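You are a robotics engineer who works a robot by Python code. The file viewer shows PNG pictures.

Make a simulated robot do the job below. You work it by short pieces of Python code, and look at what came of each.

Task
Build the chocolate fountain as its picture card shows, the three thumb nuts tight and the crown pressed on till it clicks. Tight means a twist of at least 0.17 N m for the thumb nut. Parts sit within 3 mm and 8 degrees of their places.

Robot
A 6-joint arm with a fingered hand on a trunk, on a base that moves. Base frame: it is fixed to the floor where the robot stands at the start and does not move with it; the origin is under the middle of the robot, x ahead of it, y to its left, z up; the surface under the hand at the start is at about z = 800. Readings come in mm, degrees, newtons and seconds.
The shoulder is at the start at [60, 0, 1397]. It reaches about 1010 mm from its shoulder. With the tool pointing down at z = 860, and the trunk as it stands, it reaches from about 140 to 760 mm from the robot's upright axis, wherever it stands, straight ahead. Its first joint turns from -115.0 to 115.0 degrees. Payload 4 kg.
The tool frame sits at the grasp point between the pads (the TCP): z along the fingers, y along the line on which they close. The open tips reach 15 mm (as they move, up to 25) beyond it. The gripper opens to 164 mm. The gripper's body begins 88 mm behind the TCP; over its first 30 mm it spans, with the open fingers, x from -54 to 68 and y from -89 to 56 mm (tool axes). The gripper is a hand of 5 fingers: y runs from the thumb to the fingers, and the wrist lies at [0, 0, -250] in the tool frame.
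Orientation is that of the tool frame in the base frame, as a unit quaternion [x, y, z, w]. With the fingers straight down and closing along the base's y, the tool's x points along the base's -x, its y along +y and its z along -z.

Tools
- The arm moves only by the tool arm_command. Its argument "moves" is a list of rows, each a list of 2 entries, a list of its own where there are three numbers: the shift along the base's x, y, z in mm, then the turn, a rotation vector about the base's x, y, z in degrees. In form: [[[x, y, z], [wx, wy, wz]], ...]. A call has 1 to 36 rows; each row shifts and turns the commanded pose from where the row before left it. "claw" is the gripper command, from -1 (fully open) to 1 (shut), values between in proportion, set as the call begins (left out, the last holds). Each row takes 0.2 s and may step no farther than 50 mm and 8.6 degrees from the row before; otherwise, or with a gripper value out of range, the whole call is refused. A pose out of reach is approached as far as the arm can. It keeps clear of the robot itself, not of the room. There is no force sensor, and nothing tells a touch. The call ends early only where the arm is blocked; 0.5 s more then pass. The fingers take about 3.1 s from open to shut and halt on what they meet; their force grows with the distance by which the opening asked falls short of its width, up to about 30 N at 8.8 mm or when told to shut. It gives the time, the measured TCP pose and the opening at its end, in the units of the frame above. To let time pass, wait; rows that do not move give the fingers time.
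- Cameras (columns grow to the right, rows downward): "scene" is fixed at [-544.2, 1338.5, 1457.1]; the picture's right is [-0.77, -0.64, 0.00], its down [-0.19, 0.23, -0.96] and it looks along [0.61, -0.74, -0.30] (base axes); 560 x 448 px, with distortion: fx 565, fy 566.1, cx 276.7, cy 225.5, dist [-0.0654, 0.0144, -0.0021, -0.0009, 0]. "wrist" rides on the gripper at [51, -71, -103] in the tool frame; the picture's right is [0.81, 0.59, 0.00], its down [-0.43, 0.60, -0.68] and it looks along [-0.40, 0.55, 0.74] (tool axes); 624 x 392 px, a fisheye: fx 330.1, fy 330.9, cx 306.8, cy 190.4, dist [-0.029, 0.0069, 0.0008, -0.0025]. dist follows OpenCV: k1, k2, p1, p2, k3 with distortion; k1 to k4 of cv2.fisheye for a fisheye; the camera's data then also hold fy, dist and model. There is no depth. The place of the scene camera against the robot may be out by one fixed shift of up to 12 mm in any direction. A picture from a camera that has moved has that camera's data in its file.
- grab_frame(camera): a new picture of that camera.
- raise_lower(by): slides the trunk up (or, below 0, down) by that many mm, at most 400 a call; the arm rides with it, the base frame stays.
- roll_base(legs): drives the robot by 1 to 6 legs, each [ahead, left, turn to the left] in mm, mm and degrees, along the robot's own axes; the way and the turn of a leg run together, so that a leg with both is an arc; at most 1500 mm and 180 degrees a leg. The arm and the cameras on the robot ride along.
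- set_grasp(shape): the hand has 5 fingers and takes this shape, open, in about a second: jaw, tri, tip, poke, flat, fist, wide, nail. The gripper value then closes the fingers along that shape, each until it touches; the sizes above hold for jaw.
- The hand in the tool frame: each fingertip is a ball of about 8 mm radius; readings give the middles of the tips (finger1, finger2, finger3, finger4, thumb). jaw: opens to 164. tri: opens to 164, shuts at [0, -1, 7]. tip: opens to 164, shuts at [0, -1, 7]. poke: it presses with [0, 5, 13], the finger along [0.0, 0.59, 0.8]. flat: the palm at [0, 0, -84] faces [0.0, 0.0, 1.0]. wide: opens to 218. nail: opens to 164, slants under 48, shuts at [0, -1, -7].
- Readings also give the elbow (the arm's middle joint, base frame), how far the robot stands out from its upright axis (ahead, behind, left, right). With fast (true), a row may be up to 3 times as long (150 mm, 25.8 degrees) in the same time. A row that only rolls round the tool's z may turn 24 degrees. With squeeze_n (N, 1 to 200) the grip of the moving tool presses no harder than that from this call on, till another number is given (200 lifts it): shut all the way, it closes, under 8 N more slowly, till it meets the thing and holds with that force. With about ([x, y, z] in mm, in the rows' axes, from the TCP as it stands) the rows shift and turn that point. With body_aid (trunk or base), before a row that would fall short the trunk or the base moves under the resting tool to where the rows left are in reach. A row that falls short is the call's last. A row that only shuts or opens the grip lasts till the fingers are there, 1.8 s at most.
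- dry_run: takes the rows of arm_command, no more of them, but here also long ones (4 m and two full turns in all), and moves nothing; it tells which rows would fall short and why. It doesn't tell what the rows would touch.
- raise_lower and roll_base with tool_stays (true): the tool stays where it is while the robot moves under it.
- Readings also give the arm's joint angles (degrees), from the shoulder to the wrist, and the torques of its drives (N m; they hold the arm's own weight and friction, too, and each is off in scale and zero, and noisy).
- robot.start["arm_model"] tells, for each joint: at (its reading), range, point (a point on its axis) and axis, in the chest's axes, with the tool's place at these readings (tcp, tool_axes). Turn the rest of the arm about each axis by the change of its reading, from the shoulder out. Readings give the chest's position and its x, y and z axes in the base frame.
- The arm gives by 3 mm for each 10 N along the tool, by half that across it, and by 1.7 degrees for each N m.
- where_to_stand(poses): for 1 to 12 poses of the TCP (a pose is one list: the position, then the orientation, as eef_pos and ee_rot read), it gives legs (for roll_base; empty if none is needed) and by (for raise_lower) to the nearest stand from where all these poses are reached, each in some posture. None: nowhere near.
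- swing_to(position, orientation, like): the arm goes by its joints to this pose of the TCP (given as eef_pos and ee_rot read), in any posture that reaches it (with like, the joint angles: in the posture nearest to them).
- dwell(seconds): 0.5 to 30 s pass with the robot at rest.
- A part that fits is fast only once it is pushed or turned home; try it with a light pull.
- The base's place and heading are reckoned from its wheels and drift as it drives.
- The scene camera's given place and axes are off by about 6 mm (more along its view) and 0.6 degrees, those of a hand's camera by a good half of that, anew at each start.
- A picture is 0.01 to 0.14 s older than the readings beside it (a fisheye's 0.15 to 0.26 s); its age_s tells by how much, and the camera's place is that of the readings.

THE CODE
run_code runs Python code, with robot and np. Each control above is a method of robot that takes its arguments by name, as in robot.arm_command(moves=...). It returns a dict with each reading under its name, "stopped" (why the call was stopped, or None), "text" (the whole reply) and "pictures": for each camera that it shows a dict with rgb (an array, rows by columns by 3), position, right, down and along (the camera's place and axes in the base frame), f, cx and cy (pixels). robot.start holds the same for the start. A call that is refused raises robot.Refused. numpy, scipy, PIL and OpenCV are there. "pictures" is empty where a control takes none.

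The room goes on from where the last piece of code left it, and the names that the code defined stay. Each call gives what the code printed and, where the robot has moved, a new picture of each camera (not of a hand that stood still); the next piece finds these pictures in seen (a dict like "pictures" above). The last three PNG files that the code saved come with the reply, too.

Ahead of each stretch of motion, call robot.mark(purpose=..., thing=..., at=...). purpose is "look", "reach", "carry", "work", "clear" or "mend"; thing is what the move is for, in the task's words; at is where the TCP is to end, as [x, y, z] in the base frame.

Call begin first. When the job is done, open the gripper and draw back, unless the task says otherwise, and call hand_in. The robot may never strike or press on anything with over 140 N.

Request:
begin()

```text
The code runs in /workdir/runs/start0.
t: 0.0
eef_pos: [494.3, -158.2, 1085.9]
ee_rot: [-0.001, 1.0, 0.0, 0.0]
grip_width: 163.9
shape: jaw
fingertips: [[84.9, -28.6, 7.0], [53.0, 73.5, 7.5], [-53.1, 72.6, 7.0], [-85.3, -28.5, 7.2], [-0.1, -90.6, 6.2]]
joint angles: [20.2, 33.7, 0.0, 116.8, 0.0, 29.4, -110.2]
joint torques: [0.07, -18.54, -0.14, -6.55, -0.15, 0.16, -0.01]
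elbow: [275.7, -76.3, 1670.7]
trunk travel left (down, up): [-925.0, 65.0]
robot x, y, heading: [1.4, -1.4, 0.1]
stands out: [591.0, 308.0, 308.0, 308.0]
chest position: [2.2, 0.0, 1397.1]
chest axes: [[1.0, 0.0, -0.0014], [0.0, 1.0, -0.0002], [0.0014, 0.0002, 1.0]]
at 0 s; pictures: scene, wrist
```

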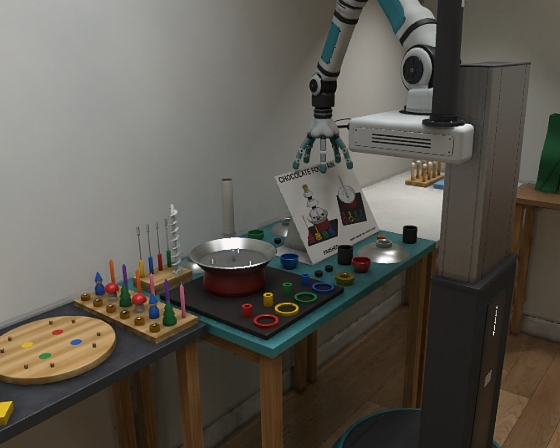

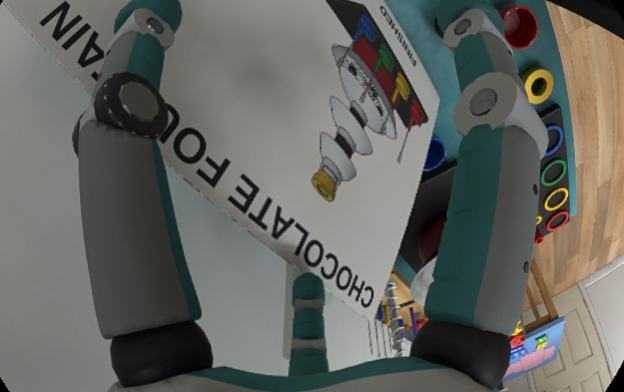

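```python
import cv2, numpy as np, json
from PIL import Image
print({k:(v if k!='pictures' else None) for k,v in robot.start.items()})
for n,p in robot.start['pictures'].items():
    print(n,{k:(v if k!='rgb' else v.shape) for k,v in p.items()})
def up(img,box,s,name):
    x0,y0,x1,y1=box
    c=img[y0:y1,x0:x1]
    c=cv2.resize(c,None,fx=s,fy=s,interpolation=cv2.INTER_CUBIC)
    Image.fromarray(c).save(name)
sc=robot.start['pictures']['scene']['rgb']
up(sc,(140,150,450,370),4,'a.png')
up(robot.start['pictures']['wrist']['rgb'],(0,0,624,392),2,'b.png')
```

```text
{'stopped': None, 'text': 't: 0.0\neef_pos: [494.3, -158.2, 1085.9]\nee_rot: [-0.001, 1.0, 0.0, 0.0]\ngrip_width: 163.9\nshape: jaw\nfingertips: [[84.9, -28.6, 7.0], [53.0, 73.5, 7.5], [-53.1, 72.6, 7.0], [-85.3, -28.5, 7.2], [-0.1, -90.6, 6.2]]\njoint angles: [20.2, 33.7, 0.0, 116.8, 0.0, 29.4, -110.2]\njoint torques: [0.07, -18.54, -0.14, -6.55, -0.15, 0.16, -0.01]\nelbow: [275.7, -76.3, 1670.7]\ntrunk travel left (down, up): [-925.0, 65.0]\nrobot x, y, heading: [1.4, -1.4, 0.1]\nstands out: [591.0, 308.0, 308.0, 308.0]\nchest position: [2.2, 0.0, 1397.1]\nchest axes: [[1.0, 0.0, -0.0014], [0.0, 1.0, -0.0002], [0.0014, 0.0002, 1.0]]', 't': 0.0, 'eef_pos': [494.3, -158.2, 1085.9], 'ee_rot': [-0.001, 1.0, 0.0, 0.0], 'grip_width': 163.9, 'shape': 'jaw', 'fingertips': [[84.9, -28.6, 7.0], [53.0, 73.5, 7.5], [-53.1, 72.6, 7.0], [-85.3, -28.5, 7.2], [-0.1, -90.6, 6.2]], 'joint angles': [20.2, 33.7, 0.0, 116.8, 0.0, 29.4, -110.2], 'joint torques': [0.07, -18.54, -0.14, -6.55, -0.15, 0.16, -0.01], 'elbow': [275.7, -76.3, 1670.7], 'trunk travel left (down, up)': [-925.0, 65.0], 'robot x, y, heading': [1.4, -1.4, 0.1], 'stands out': [591.0, 308.0, 308.0, 308.0], 'chest position': [2.2, 0.0, 1397.1], 'chest axes': [[1.0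, 0.0, -0.0014], [0.0, 1.0, -0.0002], [0.0014, 0.0002, 1.0]], 'pictures': None, 'arm_model': {'at': [20.17, 33.7, 0.0, 116.84, 0.0, 29.43, -110.17], 'range': [[-112.0, 112.0], [-18.0, 155.0], [0.0, 0.0], [2.0, 147.0], [-164.0, 164.0], [-81.0, 81.0], [-172.0, 172.0]], 'point': [[58.2, -0.3, -99.6], [58.1, -0.3, 0.4], [113.1, -20.5, 88.5], [271.9, -79.0, 272.6], [363.6, -112.6, 179.2], [490.8, -159.2, -60.0], [490.9, -159.2, -130.0]], 'axis': [[0.0014, 0.0002, -1.0], [0.3448, 0.9387, 0.0007], [0.0, 0.0, 0.0], [0.3448, 0.9387, 0.0007], [0.4629, -0.1694, -0.8701], [0.3448, 0.9387, 0.0007], [0.0018, 0.0001, -1.0]], 'slides': [False, False, False, False, False, False, False], 'tcp': [491.3, -159.2, -310.0], 'tool_axes': [[-1.0, 0.0, -0.0018], [0.0, 1.0, 0.0001], [0.0018, 0.0001, -1.0]]}}
scene {'position': array([-544.2, 1338.5, 1457.1]), 'right': array([-0.7715, -0.6363,  0.    ]), 'down': array([-0.188 ,  0.2279, -0.9554]), 'along': array([ 0.6079, -0.737 , -0.2954]), 'f': 565.0, 'cx': 276.7, 'cy': 225.5, 'fy': 566.1, 'dist': array([-0.0654,  0.0144, -0.0021, -0.0009,  0.    ]), 'model': 'radial', 'age_s': 0.077, 'rgb': (448, 560, 3)}
wrist {'position': array([ 443.6, -228.2, 1187.2]), 'right': array([-8.086e-01,  5.883e-01, -3.000e-04]), 'down': array([0.4325, 0.5949, 0.6775]), 'along': array([ 0.3988,  0.5477, -0.7355]), 'f': 330.1, 'cx': 306.8, 'cy': 190.4, 'fy': 330.9, 'dist': array([-0.029 ,  0.0069,  0.0008, -0.0025]), 'model': 'fisheye', 'age_s': 0.226, 'rgb': (392, 624, 3)}
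at 0 s; pictures: a.png, b.png
```

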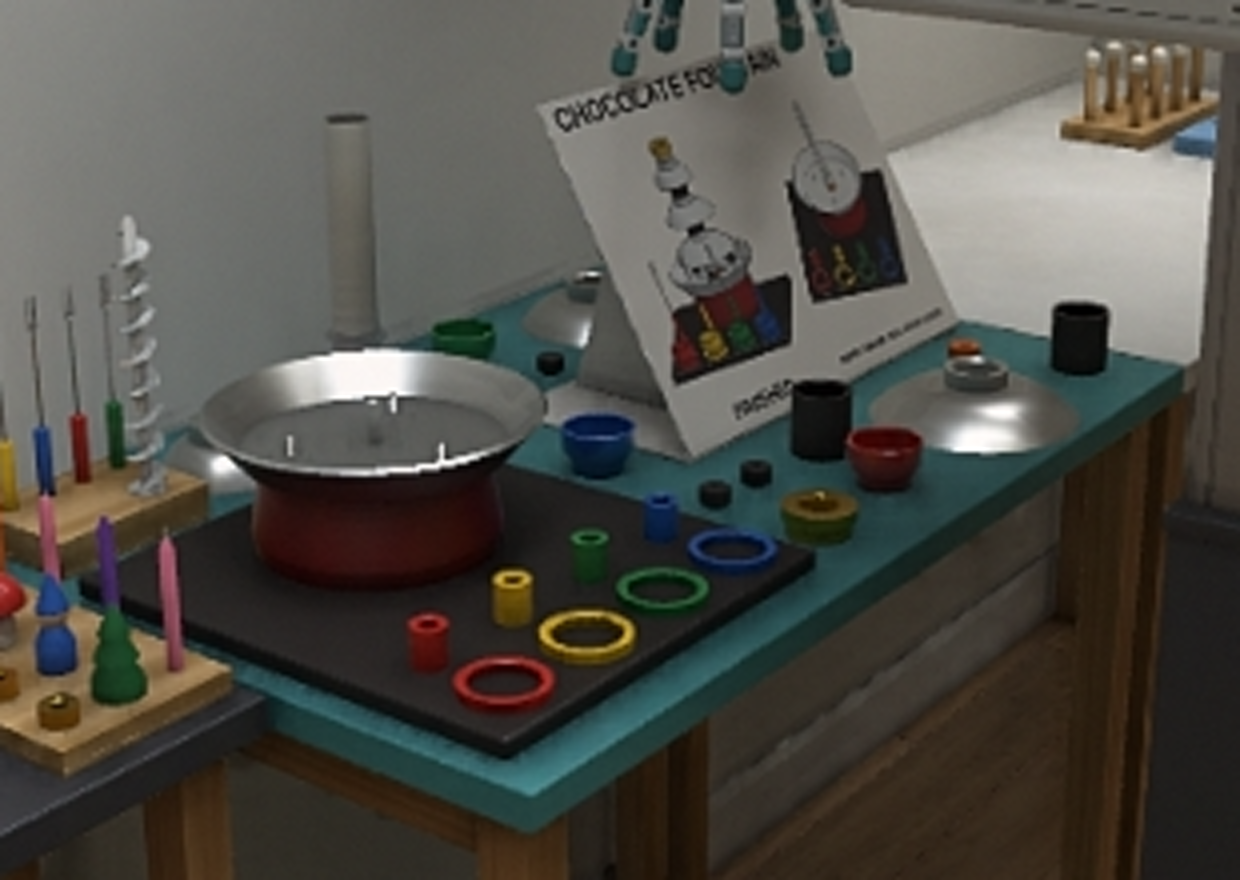

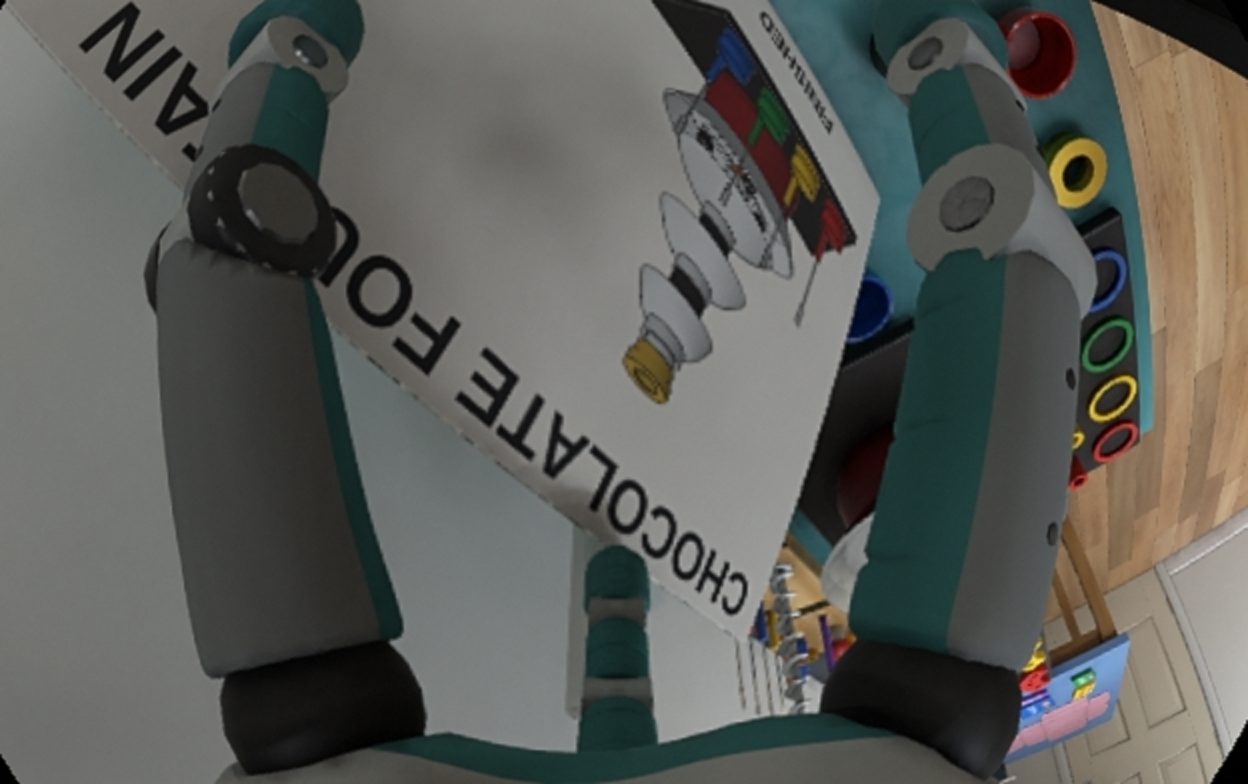

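```python
from scipy.spatial.transform import Rotation as Rot
def cam_R(p): return np.array([p['right'],p['down'],p['along']],float)
def cam_K(p): return np.array([[p['f'],0,p['cx']],[0,p['fy'],p['cy']],[0,0,1.]])
def proj(p,X):
    X=np.atleast_2d(np.array(X,float)); c=(X-p['position'])@cam_R(p).T
    d=p['dist']
    if p['model']=='fisheye':
        r=np.hypot(c[:,0],c[:,1]); th=np.arctan2(r,c[:,2])
        thd=th*(1+d[0]*th**2+d[1]*th**4+d[2]*th**6+d[3]*th**8)
        s=thd/np.maximum(r,1e-9); u=c[:,0]*s; v=c[:,1]*s
        u[th>1.6]=99
    else:
        x=c[:,0]/c[:,2]; y=c[:,1]/c[:,2]; r2=x*x+y*y
        k=1+d[0]*r2+d[1]*r2**2+d[4]*r2**3
        u=x*k+2*d[2]*x*y+d[3]*(r2+2*x*x); v=y*k+d[2]*(r2+2*y*y)+2*d[3]*x*y
    return np.stack([u*p['f']+p['cx'],v*p['fy']+p['cy']],1)
def ray(p,uv):
    uv=np.atleast_2d(np.array(uv,float)); d=p['dist']
    if p['model']=='fisheye':
        x=(uv[:,0]-p['cx'])/p['f']; y=(uv[:,1]-p['cy'])/p['fy']; thd=np.hypot(x,y); th=thd.copy()
        for i in range(20):
            th=thd/(1+d[0]*th**2+d[1]*th**4+d[2]*th**6+d[3]*th**8)
        s=np.sin(th)/np.maximum(thd,1e-9)
        c=np.stack([x*s,y*s,np.cos(th)],1)
    else:
        n=cv2.undistortPoints(uv.reshape(-1,1,2),cam_K(p),np.array(d)).reshape(-1,2)
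        c=np.c_[n,np.ones(len(n))]; c/=np.linalg.norm(c,axis=1)[:,None]
    return c@cam_R(p)
def onz(p,uv,z):
    r=ray(p,uv); t=(z-p['position'][2])/r[:,2]
    return p['position']+r*t[:,None]
def tri(obs):
    A=np.zeros((3,3)); b=np.zeros(3)
    for p,uv in obs:
        r=ray(p,uv)[0]; M=np.eye(3)-np.outer(r,r); A+=M; b+=M@p['position']
    X=np.linalg.solve(A,b)
    return X,[np.round(proj(p,X)[0]-uv,1) for p,uv in obs]
def plane_view(p,O,ex,ey,W,H,res=0.5):
    a,b=np.meshgrid(np.arange(int(W/res))*res,np.arange(int(H/res))*res)
    X=np.array(O,float)+a.reshape(-1,1)*np.array(ex,float)+b.reshape(-1,1)*np.array(ey,float)
    uv=proj(p,X).astype(np.float32)
    return cv2.remap(p['rgb'],uv[:,0].reshape(a.shape),uv[:,1].reshape(a.shape),cv2.INTER_CUBIC)
def save(img,n): Image.fromarray(img).save(n)
S0=robot.start['pictures']['scene']; W0=robot.start['pictures']['wrist']
def sc4(x,y): return (140+(x+.5)/4-.5,150+(y+.5)/4-.5)
pts={'table corner near':(530,795),'table corner right':(1185,370),'mat near':(510,745),'mat right':(812,558),'mat left':(85,585),
'red ring':(505,685),'yel ring':(587,640),'grn ring':(662,593),'blu ring':(732,552),'red sock':(429,665),'yel sock':(512,620),'grn sock':(589,575),'blu sock':(660,537),
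'base':(378,535),'blue cup':(598,465),'nut1':(715,500),'nut2':(756,478),'nut3':(550,368),'spacer1':(820,447),'spacer2':(1080,365),'red cup':(884,478),'yel':(820,530),'tier big':(973,415),'tier2':(590,320),'green cup':(463,355),'card bl':(693,458),'card br':(958,323),'auger':(147,530),'tier3':(225,470),'orange':(965,350)}
for k,v in pts.items(): print(k,np.round(onz(S0,sc4(*v),800)[0]))
print(tri([(S0,sc4(537,105)),(W0,(750/2,640/2))]))
print(tri([(S0,sc4(693,458)),(W0,(880/2,200/2))]))
print(tri([(S0,sc4(505,680)),(W0,(1116/2,442/2))]))
print(tri([(S0,sc4(587,636)),(W0,(1113/2,398/2))]))
print(tri([(S0,sc4(662,590)),(W0,(1108/2,345/2))]))
print(tri([(S0,sc4(820,505)),(W0,(1077/2,171/2))]))
print(tri([(S0,sc4(884,440)),(W0,(1037/2,54/2))]))
up(sc,(270,155,390,270),8,'a.png')
```

```text
table corner near [204. 449. 800.]
table corner right [ 234. -509.  800.]
mat near [252. 410. 800.]
mat right [265.  58. 800.]
mat left [633. 423. 800.]
red ring [306. 351. 800.]
yel ring [306. 267. 800.]
grn ring [313. 175. 800.]
blu ring [316.  85. 800.]
red sock [362. 361. 800.]
yel sock [365. 275. 800.]
grn sock [371. 183. 800.]
blu sock [373.  96. 800.]
base [537. 226. 800.]
blue cup [499.  11. 800.]
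nut1 [384.  12. 800.]
nut2 [386. -46. 800.]
nut3 [ 682. -150.  800.]
spacer1 [ 384. -136.  800.]
spacer2 [ 315. -462.  800.]
red cup [ 307. -110.  800.]
yel [289.  10. 800.]
tier big [ 325. -283.  800.]
tier2 [ 743. -285.  800.]
green cup [ 767. -128.  800.]
card bl [450. -50. 800.]
card br [ 464. -502.  800.]
auger [676. 330. 800.]
tier3 [721. 209. 800.]
orange [ 418. -434.  800.]
(array([ 552.55676632,   15.13853968, 1078.20227525]), [array([1.5, 2.6]), array([-3.1, 10.3])])
(array([408.31249522,  10.98312186, 828.99580535]), [array([-0.6, -0.2]), array([ 0.7, -1.3])])
(array([261.3968491 , 404.79228068, 839.09290125]), [array([-0.5, -0.3]), array([ 0.3, -0.6])])
(array([262.52603016, 324.95821518, 838.58556983]), [array([-0.7, -0.3]), array([ 0.5, -0.9])])
(array([264.82450996, 242.99747903, 840.56725008]), [array([-0.7, -0.2]), array([ 0.5, -0.8])])
(array([265.76278101,  56.01531312, 840.8413552 ]), [array([-1.4, -0.1]), array([ 1.5, -2.2])])
(array([277.68072945, -46.67406977, 857.21679631]), [array([-1.8,  0.1]), array([ 2.4, -3.4])])
at 0 s; pictures: a.png
```

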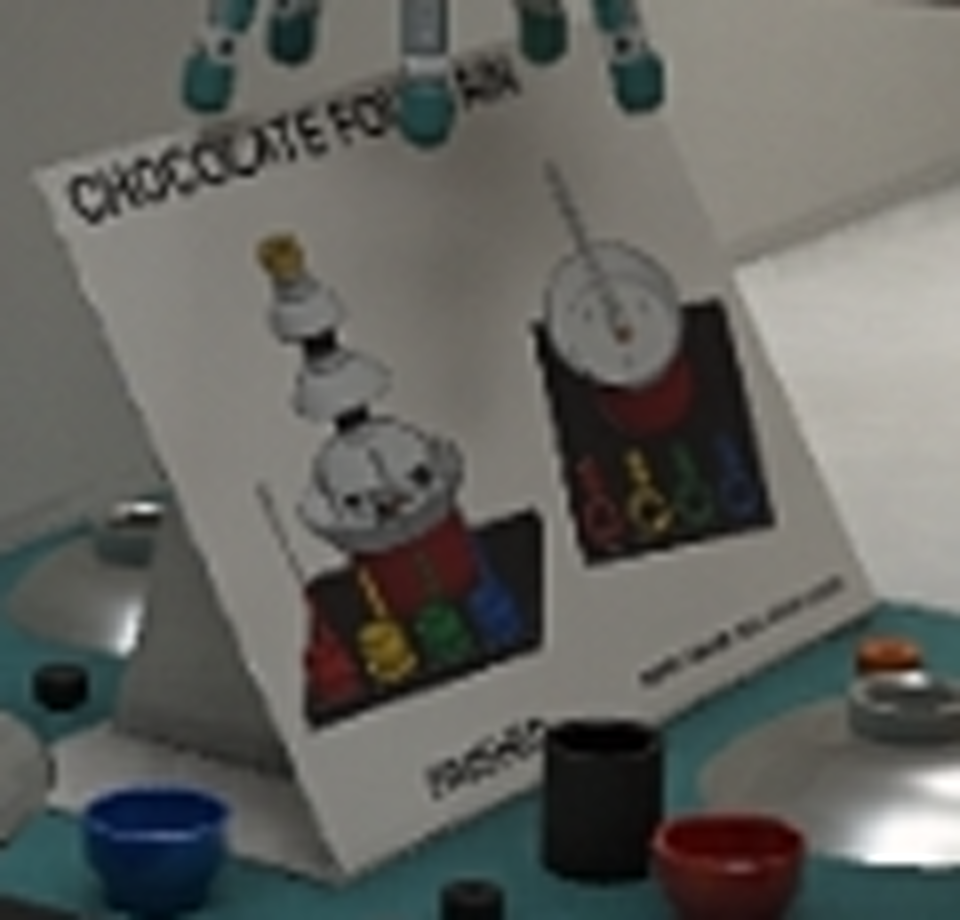

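```python
TL=np.array([552.5,15,1078]); BL=np.array([408,11,829.])
BR=onz(S0,sc4(958,323),829)[0]; print(BR)
ex=(BR-BL)/np.linalg.norm(BR-BL); ey=(BL-TL); H=np.linalg.norm(ey); ey/=H
print(H,np.linalg.norm(BR-BL))
save(plane_view(S0,TL-10*ex-10*ey,ex,ey,450,310,0.4),'a.png')
save(plane_view(W0,TL-10*ex-10*ey,ex,ey,300,310,0.3),'b.png')
up(sc,(60,170,260,350),6,'c.png')
```

```text
[ 419.57387331 -420.7493138   829.        ]
287.91882536576173 431.90441594622405
at 0 s; pictures: a.png, b.png, c.png
```

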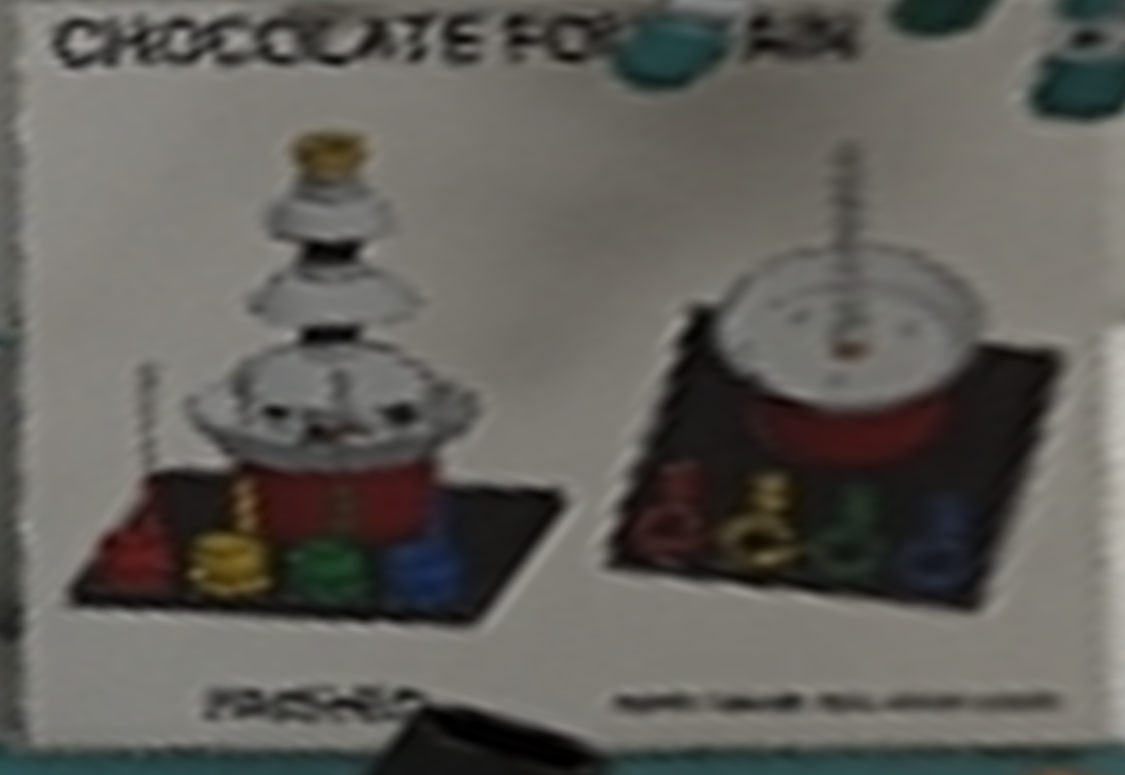

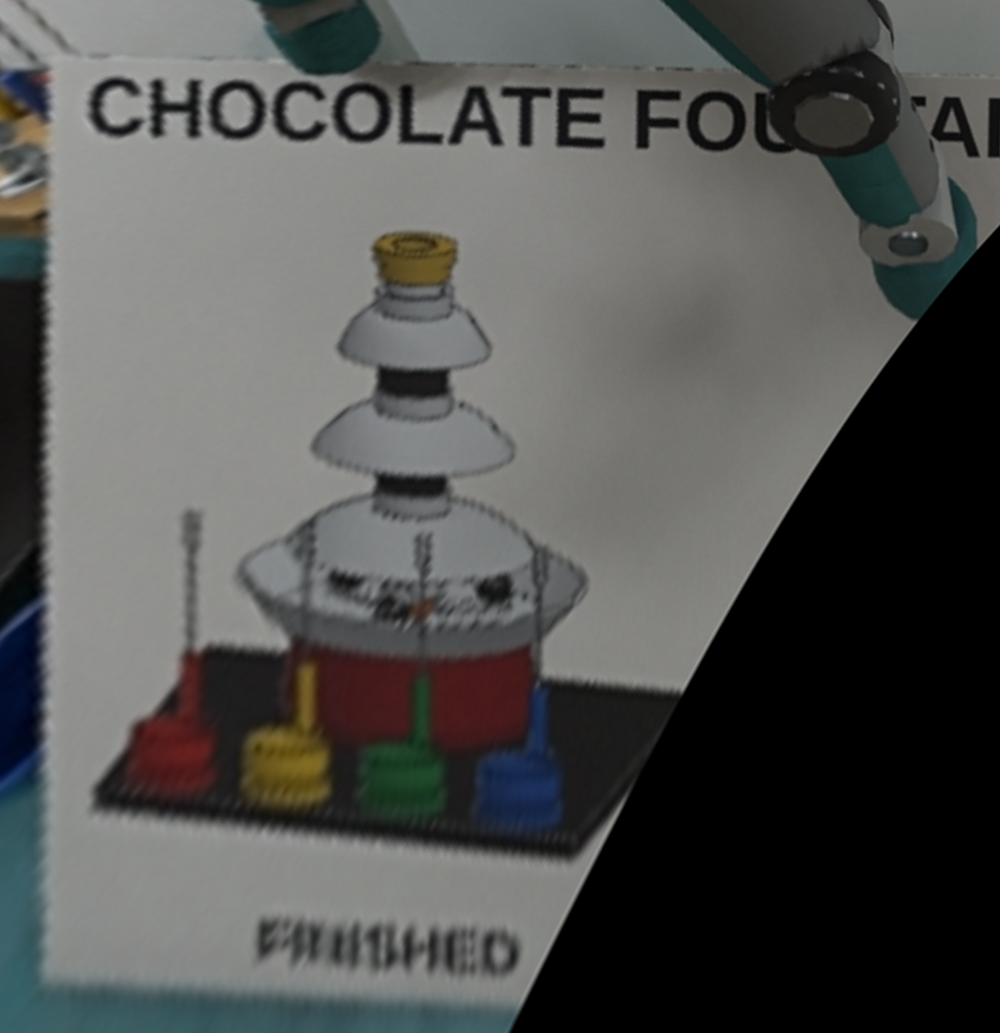

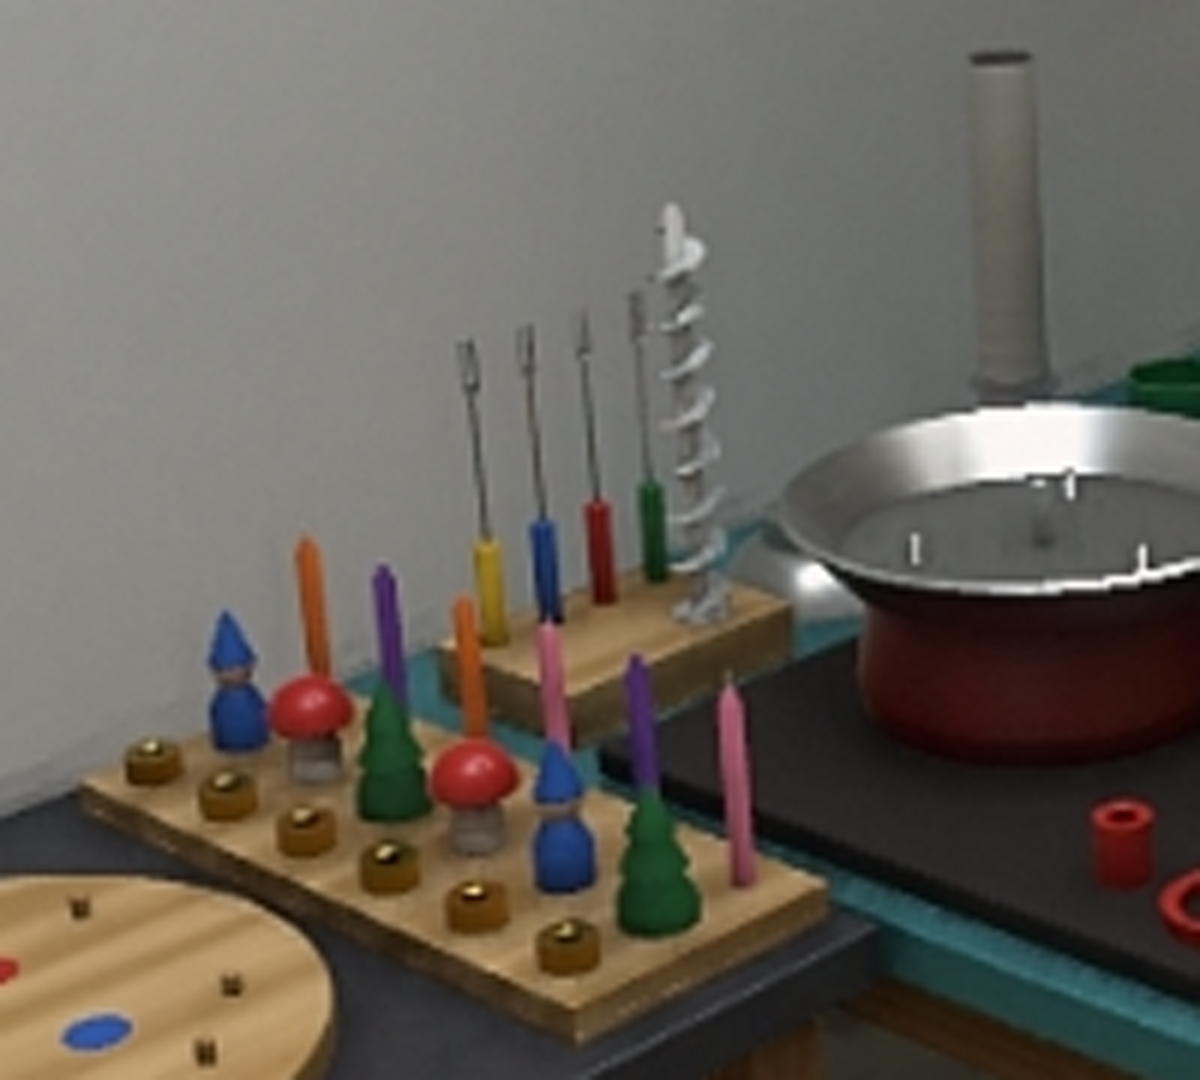

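```python
def Rq(r): return Rot.from_quat(r['ee_rot']).as_matrix()
def tips(r): return np.array(r['eef_pos'])+np.array(r['fingertips'])@Rq(r).T
def overlay(p,box,s,P,name,col=(255,0,255),lines=[]):
    x0,y0,x1,y1=box
    c=cv2.resize(p['rgb'][y0:y1,x0:x1],None,fx=s,fy=s,interpolation=cv2.INTER_CUBIC)
    if len(P):
      for uv in proj(p,P):
        q=((uv-[x0,y0]+.5)*s-.5)
        if np.all(np.abs(q)<1e4): cv2.drawMarker(c,(int(round(q[0])),int(round(q[1]))),col,cv2.MARKER_CROSS,9,1)
    for L in lines:
        q=((proj(p,L)-[x0,y0]+.5)*s-.5)
        if np.all(np.abs(q)<1e4): cv2.polylines(c,[np.round(q*16).astype(np.int32)],False,col,1,cv2.LINE_AA,4)
    save(c,name); return c
overlay(S0,(280,110,370,190),10,tips(robot.start),'a.png')
print(tips(robot.start))
overlay(W0,(0,0,624,392),2,tips(robot.start),'b.png')
save(plane_view(S0,(850,600,810),(0,-1,0),(-1,0,0),1150,700,1),'c.png')
```

```text
[[ 409.45736974 -186.96974263 1078.9       ]
 [ 441.15310615  -84.80614689 1078.4       ]
 [ 547.25469395  -85.49394531 1078.9       ]
 [ 579.65682934 -186.52934317 1078.7       ]
 [ 494.58119962 -248.7996188  1079.7       ]]
at 0 s; pictures: a.png, b.png, c.png
```

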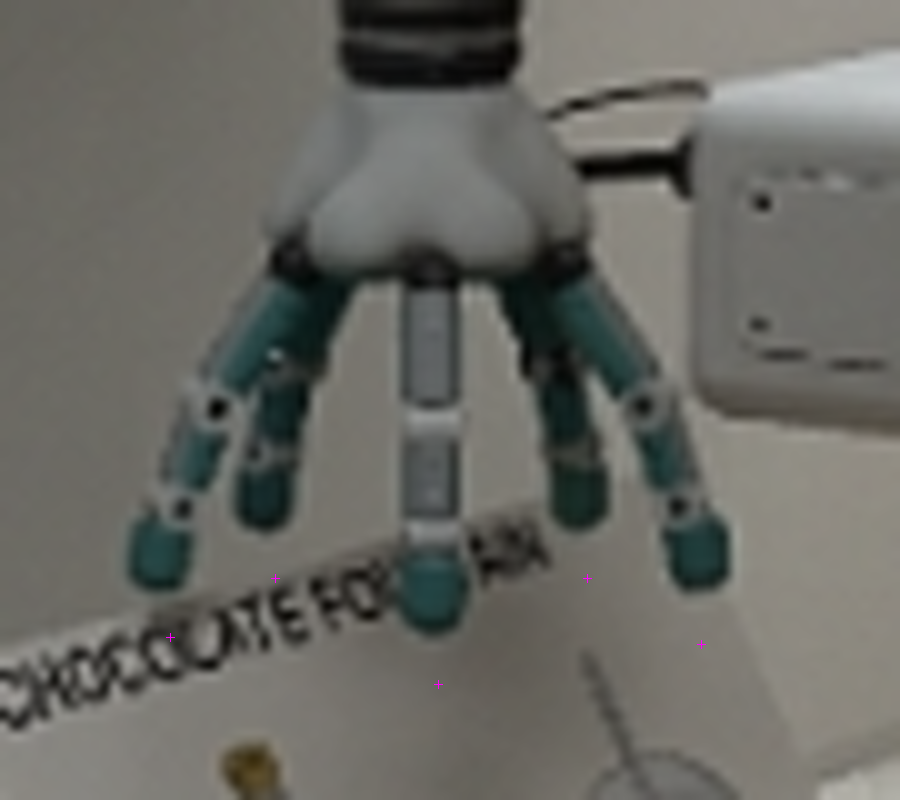

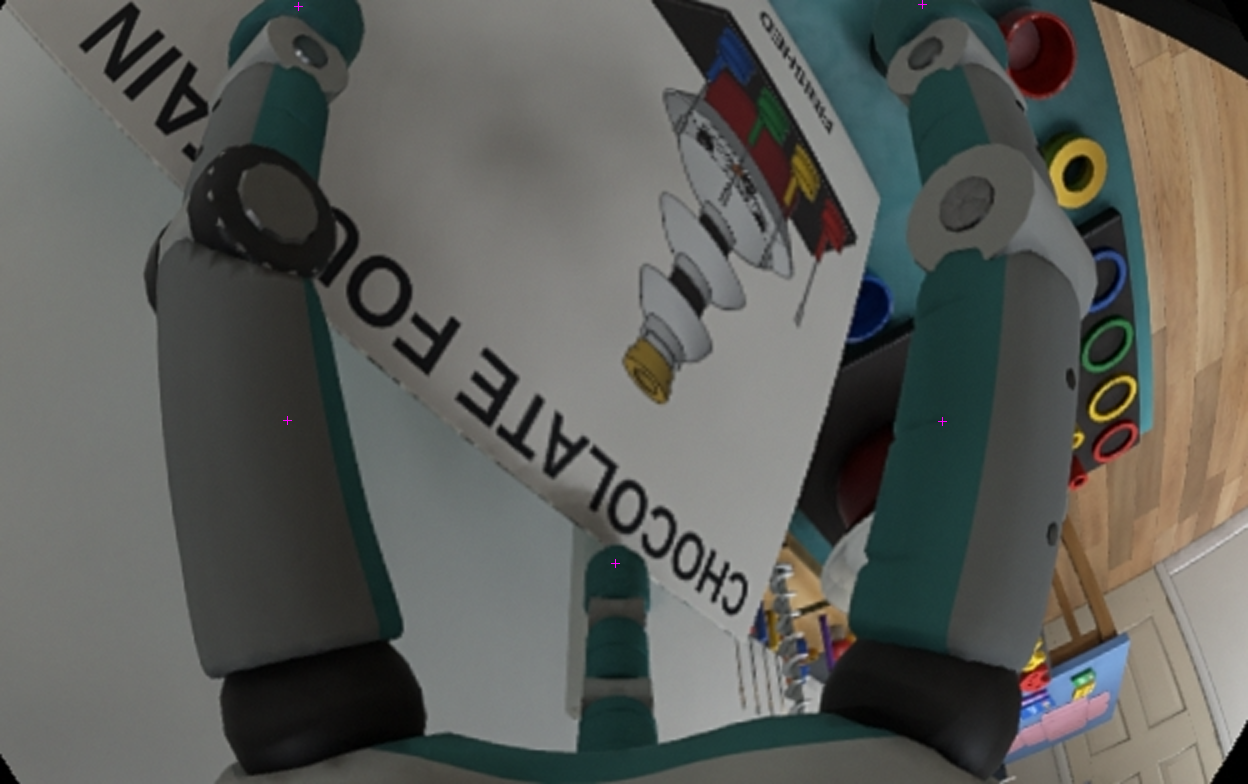

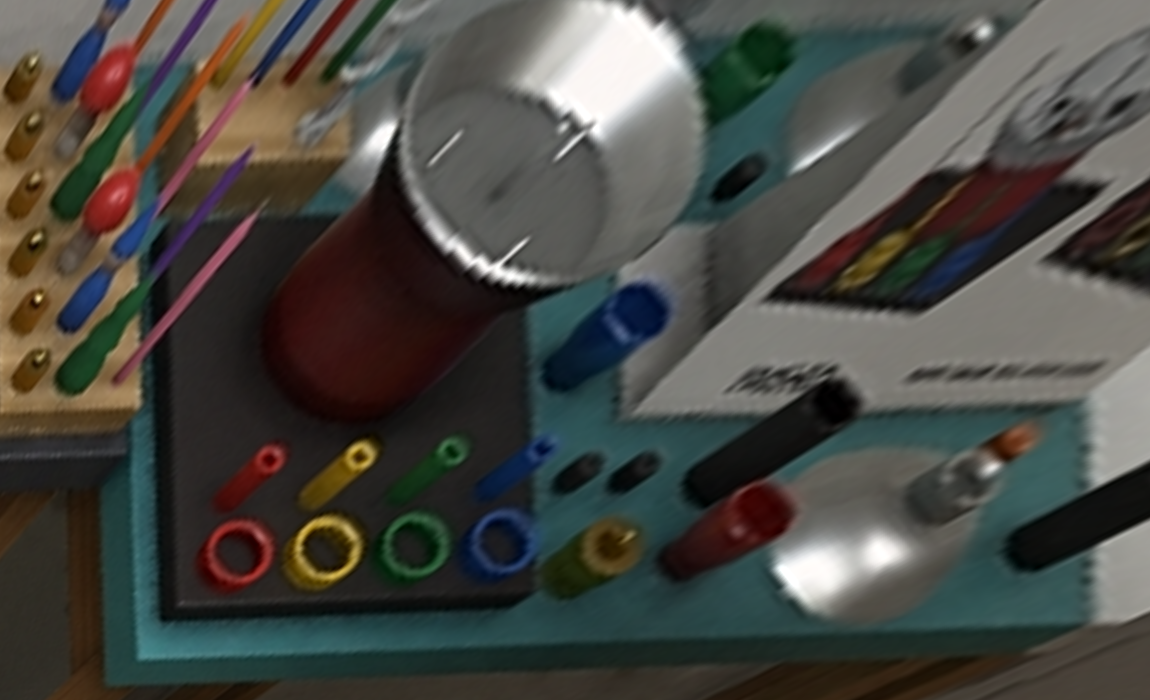

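```python
def adj(p,w=(0,0,0),t=(0,0,0)):
    q=dict(p); R=Rot.from_rotvec(np.radians(w)).as_matrix()
    for k in('right','down','along'): q[k]=R@p[k]
    q['position']=p['position']+np.array(t); return q
from scipy.optimize import least_squares
def c10(x,y): return (280+(x+.5)/10-.5,110+(y+.5)/10-.5)
T0=tips(robot.start)
ob=[c10(697,563),c10(433,606),c10(160,565),c10(265,505),c10(580,503)]
pairs=[(sc4(537,105),(750/2,640/2)),(sc4(693,458),(880/2,200/2)),(sc4(505,680),(1116/2,442/2)),(sc4(587,636),(1113/2,398/2)),(sc4(662,590),(1108/2,345/2)),(sc4(820,505),(1077/2,171/2)),(sc4(884,440),(1037/2,54/2))]
def f(x):
    q=adj(S0,x[:3],x[3:6])
    return np.r_[((proj(q,T0)-ob)/0.5).ravel(),x[:3]/0.6,x[3:6]/8]
s=least_squares(f,np.zeros(6)); print(s.x); SC=adj(S0,s.x[:3],s.x[3:])
for a,b in pairs: print(tri([(SC,a),(W0,b)]))
for k,v in pts.items(): print(k,np.round(onz(SC,sc4(*v),800)[0]))
print(robot.start['arm_model'])
up(sc,(280,0,560,448),3,'a.png')
```

```text
[ 0.69830948  0.05526218 -0.18108047  0.98064219 -0.37863634 -5.1685807 ]
(array([ 551.00198364,   21.64561277, 1065.5665376 ]), [array([-0.2, -0.3]), array([ 0.3, -1. ])])
(array([403.83476475,  21.70918855, 809.873107  ]), [array([-1.6, -0.5]), array([ 1.7, -3.3])])
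(array([254.06464931, 419.59187416, 828.91945093]), [array([-1.8, -0.8]), array([ 1. , -1.9])])
(array([254.65150524, 340.43659495, 827.11281878]), [array([-1.8, -0.7]), array([ 1.2, -2.1])])
(array([256.44607931, 258.77859771, 827.59048777]), [array([-1.6, -0.5]), array([ 1.2, -1.9])])
(array([256.79263712,  69.93617639, 823.73373088]), [array([-1.5, -0.1]), array([ 1.6, -2.3])])
(array([268.82089911, -35.41301263, 837.67779052]), [array([-1.6,  0.1]), array([ 1.9, -2.7])])
table corner near [182. 476. 800.]
table corner right [ 197. -427.  800.]
mat near [229. 439. 800.]
mat right [236. 104. 800.]
mat left [600. 451. 800.]
red ring [280. 383. 800.]
yel ring [279. 302. 800.]
grn ring [284. 215. 800.]
blu ring [286. 130. 800.]
red sock [336. 392. 800.]
yel sock [336. 310. 800.]
grn sock [341. 222. 800.]
blu sock [341. 140. 800.]
base [502. 263. 800.]
blue cup [461.  59. 800.]
nut1 [350.  60. 800.]
nut2 [350.   5. 800.]
nut3 [633. -93. 800.]
spacer1 [347. -79. 800.]
spacer2 [ 275. -383.  800.]
red cup [273. -55. 800.]
yel [258.  59. 800.]
tier big [ 287. -217.  800.]
tier2 [ 689. -219.  800.]
green cup [716. -72. 800.]
card bl [412.   2. 800.]
card br [ 417. -420.  800.]
auger [639. 361. 800.]
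tier3 [680. 246. 800.]
orange [ 374. -357.  800.]
{'at': [20.17, 33.7, 0.0, 116.84, 0.0, 29.43, -110.17], 'range': [[-112.0, 112.0], [-18.0, 155.0], [0.0, 0.0], [2.0, 147.0], [-164.0, 164.0], [-81.0, 81.0], [-172.0, 172.0]], 'point': [[58.2, -0.3, -99.6], [58.1, -0.3, 0.4], [113.1, -20.5, 88.5], [271.9, -79.0, 272.6], [363.6, -112.6, 179.2], [490.8, -159.2, -60.0], [490.9, -159.2, -130.0]], 'axis': [[0.0014, 0.0002, -1.0], [0.3448, 0.9387, 0.0007], [0.0, 0.0, 0.0], [0.3448, 0.9387, 0.0007], [0.4629, -0.1694, -0.8701], [0.3448, 0.9387, 0.0007], [0.0018, 0.0001, -1.0]], 'slides': [False, False, False, False, False, False, False], 'tcp': [491.3, -159.2, -310.0], 'tool_axes': [[-1.0, 0.0, -0.0018], [0.0, 1.0, 0.0001], [0.0018, 0.0001, -1.0]]}
at 0 s; pictures: a.png
```

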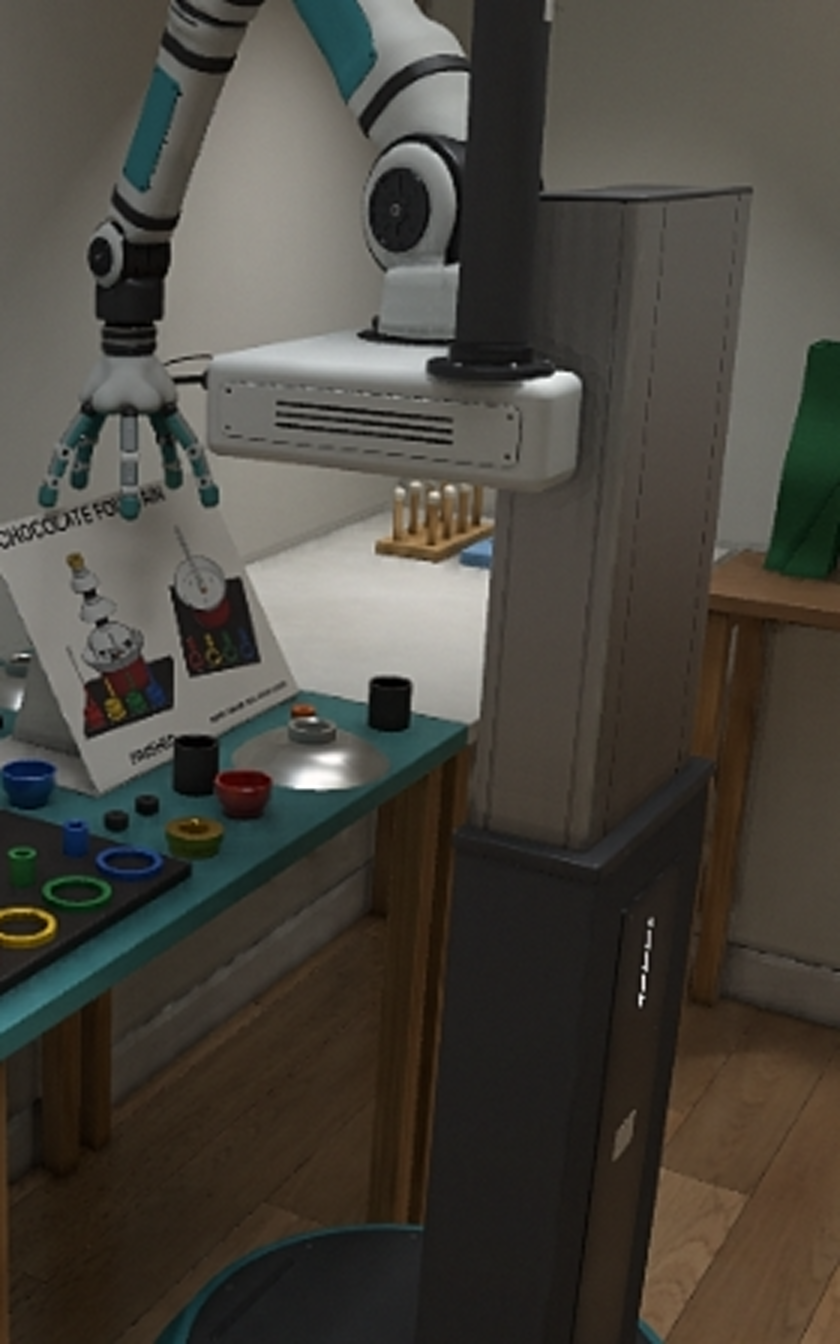

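```python
from scipy.spatial.transform import Slerp
import pickle
D0=np.diag([-1.,1,-1])
def Rz(a): return Rot.from_euler('z',a,degrees=True).as_matrix()
def RV(v): return Rot.from_rotvec(np.radians(v)).as_matrix()
def RA(A,tilt=0,taz=0):
    # camera azimuth A; tool z leaned by tilt so that the fingers point toward azimuth taz
    ax=np.array([np.sin(np.radians(taz)),-np.cos(np.radians(taz)),0])
    return RV(ax*tilt)@Rz(A-54)@D0
ST={'r':robot.start,'p':np.array(robot.start['eef_pos']),'R':Rq(robot.start)}
def rows_for(wps,v=45,w=8,rnd=40,p0=None,R0=None,ease=True):
    P=[ST['p'] if p0 is None else p0]; Rs=[ST['R'] if R0 is None else R0]
    for p,R in wps:
        P.append(np.array(p,float) if p is not None else P[-1]); Rs.append(R if R is not None else Rs[-1])
    seg=[max(np.linalg.norm(P[i+1]-P[i])/v,np.degrees(Rot.from_matrix(Rs[i+1]@Rs[i].T).magnitude())/w,1e-6) for i in range(len(P)-1)]
    T=np.r_[0,np.cumsum(seg)]; sl=Slerp(T,Rot.from_matrix(np.array(Rs))); P=np.array(P)
    tot=T[-1]
    if ease and tot>2.0:
        n=int(np.ceil(tot+1)); st=np.ones(n); st[0]=st[-1]=0.5; ts=np.cumsum(st)/st.sum()*tot
    else:
        n=max(1,int(np.ceil(tot-1e-6))); ts=np.arange(1,n+1)/n*tot
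    def at(t):
        p=np.array([np.interp(t,T,P[:,k]) for k in range(3)])
        for i in range(1,len(P)-1):
            h=min(rnd/v,seg[i-1]/2,seg[i]/2)
            if h>1e-3 and abs(t-T[i])<h:
                a=P[i]+(P[i-1]-P[i])*h/seg[i-1]; b=P[i]+(P[i+1]-P[i])*h/seg[i]; u=(t-T[i]+h)/(2*h)
                p=(1-u)**2*a+2*u*(1-u)*P[i]+u*u*b
        return p,sl(min(t,tot)).as_matrix()
    rows=[]; pp,RR=P[0],Rs[0]; poses=[]
    for t in ts:
        p,R=at(t); rows.append([(p-pp).tolist(),np.degrees(Rot.from_matrix(R@RR.T).as_rotvec()).tolist()]); pp,RR=p,R; poses.append((p,R))
    return rows,poses
def rep(r):
    e=np.array(r['eef_pos'])-ST['p']; er=np.degrees(Rot.from_matrix(Rq(r)@ST['R'].T).as_rotvec())
    print('t',r['t'],'pos',r['eef_pos'],'err',np.round(e,1),np.round(er,1),'grip',r['grip_width'],'stop',r['stopped']); print('  J',r['joint angles'],'T',r['joint torques'])
def sync(r=None):
    r=r or ST['r']; ST['p']=np.array(r['eef_pos']); ST['R']=Rq(r)
def send(rows,poses,quiet=False,**kw):
    r=None
    for i in range(0,len(rows),36):
        r=robot.arm_command(moves=rows[i:i+36],**kw); ST['r']=r
        ST['p'],ST['R']=poses[min(i+36,len(rows))-1]
        if r['stopped']:
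            print('STOPPED',r['text']); rep(r); sync(r); return r
    if not quiet: rep(r)
    return r
def go(wps,v=45,w=8,rnd=40,ease=True,quiet=False,**kw):
    rows,poses=rows_for(wps,v,w,rnd,ease=ease); return send(rows,poses,quiet,**kw)
def dry(wps,**k):
    rows,_=rows_for(wps,**k); r=robot.dry_run(moves=rows[:36]); print(r['text']); return r
def grip(c,**kw):
    r=robot.arm_command(moves=[[[0,0,0],[0,0,0]]],claw=c,**kw); ST['r']=r; rep(r); print('  tips',r['fingertips']); return r
V={}
def snap(name,cam='wrist'):
    r=robot.grab_frame(camera=cam); p=dict(r['pictures'][cam]); rr=r if 'eef_pos' in r else ST['r']
    p['r']={k:v for k,v in rr.items() if k not in('pictures','text')}; V[name]=p; return p
V['w0']=dict(W0,r={k:v for k,v in robot.start.items() if k not in('pictures','text')})
V['s0']=dict(S0,r=V['w0']['r'])
wp=[((480,-165,1125),RA(48)),((290,-270,1125),RA(0))]
dry(wp)
robot.mark(purpose='reach',thing='seal',at=[290,-270,1125])
r=go(wp); print(r['text']); print(r['pictures'].keys())
p=snap('w1'); print(robot.grab_frame(camera='wrist')['text']); snap('s1','scene')
save(cv2.resize(p['rgb'][::-1,::-1],None,fx=2,fy=2,interpolation=cv2.INTER_CUBIC),'a.png')
```

```text
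every row is in reach
fingertips at the last pose, as now bent (base frame): [[216.0, -218.0, 1118.0], [317.0, -185.0, 1118.0], [379.0, -271.0, 1118.0], [316.0, -356.0, 1118.0], [216.0, -323.0, 1118.0]]
t 2.6 pos [287.7, -270.6, 1124.9] err [-2.3 -0.6 -0.1] [-0.3  0.  -0.2] grip 163.9 stop None
  J [49.8, 17.3, 0.0, 137.0, -0.4, 25.5, -85.3] T [0.23, -14.32, -0.63, -4.89, -0.13, 0.23, 0.03]
t: 2.6
eef_pos: [287.7, -270.6, 1124.9]
ee_rot: [0.455, 0.89, -0.002, 0.001]
grip_width: 163.9
shape: jaw
fingertips: [[84.9, -28.6, 7.0], [53.0, 73.5, 7.5], [-53.1, 72.6, 7.0], [-85.3, -28.5, 7.2], [-0.1, -90.6, 6.2]]
joint angles: [49.8, 17.3, 0.0, 137.0, -0.4, 25.5, -85.3]
joint torques: [0.23, -14.32, -0.63, -4.89, -0.13, 0.23, 0.03]
elbow: [150.0, -109.4, 1720.8]
joints allow a turn about the tool's z of: [260.0, -80.0]
trunk travel left (down, up): [-925.0, 65.0]
robot x, y, heading: [1.4, -1.4, 0.1]
stands out: [387.0, 308.0, 308.0, 367.0]
chest position: [0.9, -0.4, 1396.4]
chest axes: [[1.0, 0.0, -0.0005], [0.0, 1.0, 0.0002], [0.0005, -0.0002, 1.0]]
dict_keys([])
taken
at 3 s; pictures: scene, wrist, a.png
```

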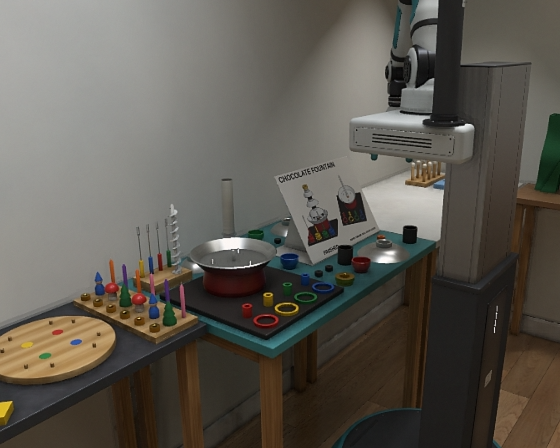

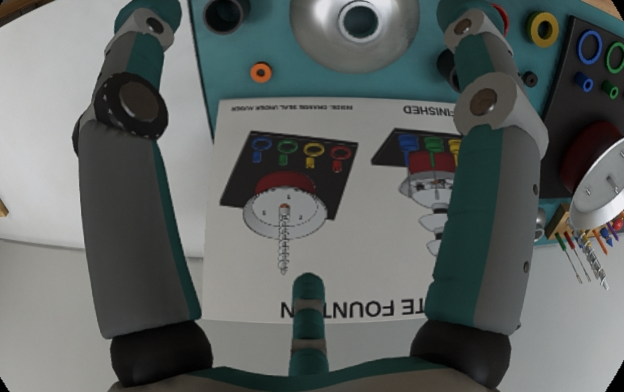

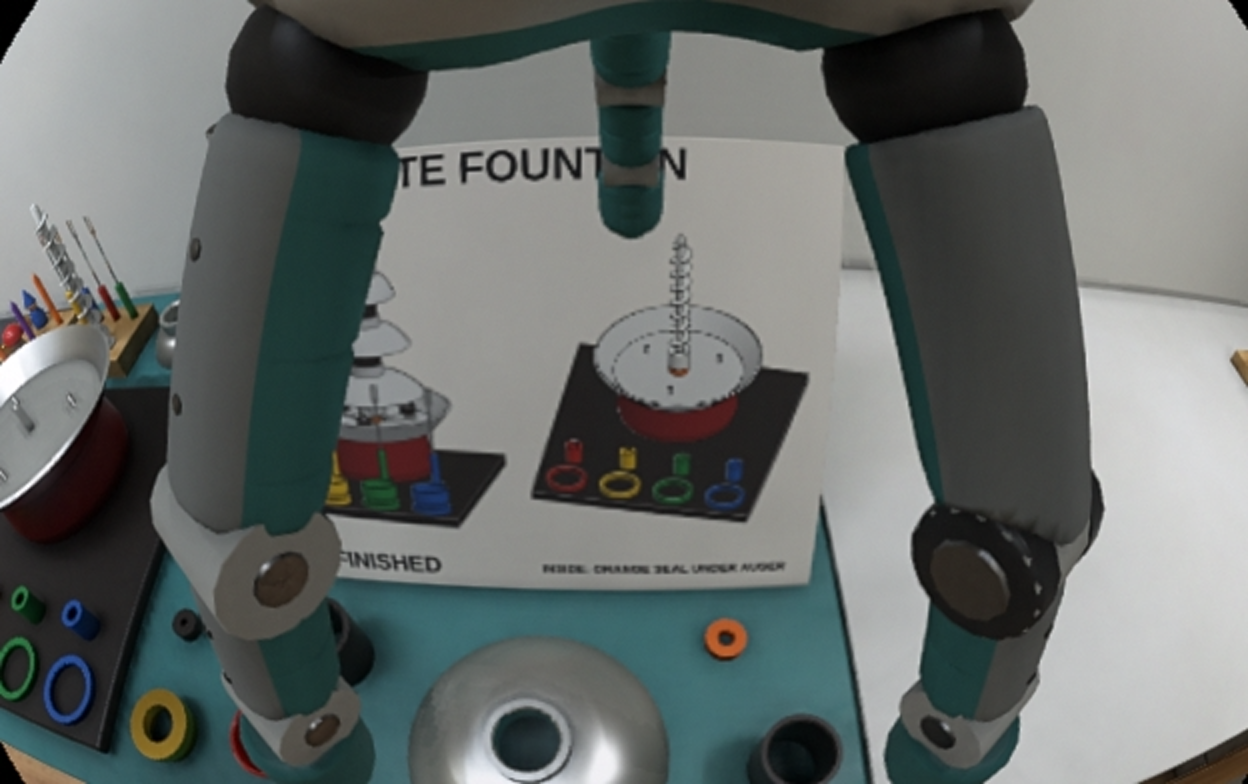

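```python
def topview(p,x0,x1,y0,y1,z,res,name=None,grid=20,marks=[],gain=1.0):
    # image up = +x, left = +y
    im=plane_view(p,(x1,y1,z),(0,-1,0),(-1,0,0),y1-y0,x1-x0,res).copy()
    if gain!=1: im=np.clip(255*(im/255.)**(1/gain),0,255).astype(np.uint8)
    if grid:
        for x in np.arange(np.ceil(x0/grid)*grid,x1,grid):
            r=int(round((x1-x)/res)); cv2.line(im,(0,r),(8,r),(255,255,0),1); cv2.putText(im,str(int(x)),(10,r+4),0,0.38,(255,255,0),1)
        for y in np.arange(np.ceil(y0/grid)*grid,y1,grid):
            c=int(round((y1-y)/res)); cv2.line(im,(c,0),(c,8),(255,255,0),1); cv2.putText(im,str(int(y)),(c-12,20),0,0.38,(255,255,0),1)
    for m in marks:
        c=(int(round((y1-m[1])/res*16)),int(round((x1-m[0])/res*16)))
        if len(m)>2: cv2.circle(im,c,int(m[2]/res*16),(255,0,255),1,cv2.LINE_AA,4)
        cv2.drawMarker(im,(c[0]//16,c[1]//16),(255,0,255),cv2.MARKER_CROSS,7,1)
    if name: save(im,name)
    return im
def pinview(p,target,fov_mm,N=700,name=None,up=(0,0,1),gain=1.0,P=[],lines=[]):
    # virtual pinhole looking at a 3D point
    t=np.array(target,float); a=t-p['position']; a/=np.linalg.norm(a)
    rt=np.cross(a,up); rt/=np.linalg.norm(rt); dn=np.cross(a,rt)
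    O=t-rt*fov_mm/2-dn*fov_mm/2; res=fov_mm/N
    im=plane_view(p,O,rt,dn,fov_mm+1e-6,fov_mm+1e-6,res).copy()
    if gain!=1: im=np.clip(255*(im/255.)**(1/gain),0,255).astype(np.uint8)
    def to(X):
        X=np.atleast_2d(np.array(X,float)); d=X-p['position']; X2=p['position']+d*(((t-p['position'])@a)/(d@a))[:,None]
        return np.c_[(X2-O)@rt,(X2-O)@dn]/res
    for X in P:
        q=to(X)[0]; cv2.drawMarker(im,(int(round(q[0])),int(round(q[1]))),(255,0,255),cv2.MARKER_CROSS,9,1)
    for L in lines:
        cv2.polylines(im,[np.round(to(L)*16).astype(np.int32)],False,(255,0,255),1,cv2.LINE_AA,4)
    if name: save(im,name)
    back=lambda x,y: proj(p,O+rt*x*res+dn*y*res)[0]
    return im,back
def circ(c,r,n=48):
    a=np.linspace(0,2*np.pi,n); return np.c_[c[0]+r*np.cos(a),c[1]+r*np.sin(a),np.full(n,c[2])]
w1=V['w1']; print(w1['position'],w1['along'])
topview(w1,180,480,-460,200,800,0.55,'a.png',grid=50)
TL=np.array([551,21,1065.]); BL=np.array([410,10,801.]); ex=np.array([0.01,-1,0]); ey=(BL-TL)/np.linalg.norm(BL-TL)
save(plane_view(w1,TL+100*ex+30*ey,ex,ey,340,280,0.3),'b.png')
pinview(w1,(560,290,950),450,900,'c.png')
```

```text
[ 201.4 -269.  1227.7] [ 0.6777 -0.0029 -0.7354]
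at 3 s; pictures: a.png, b.png, c.png
```

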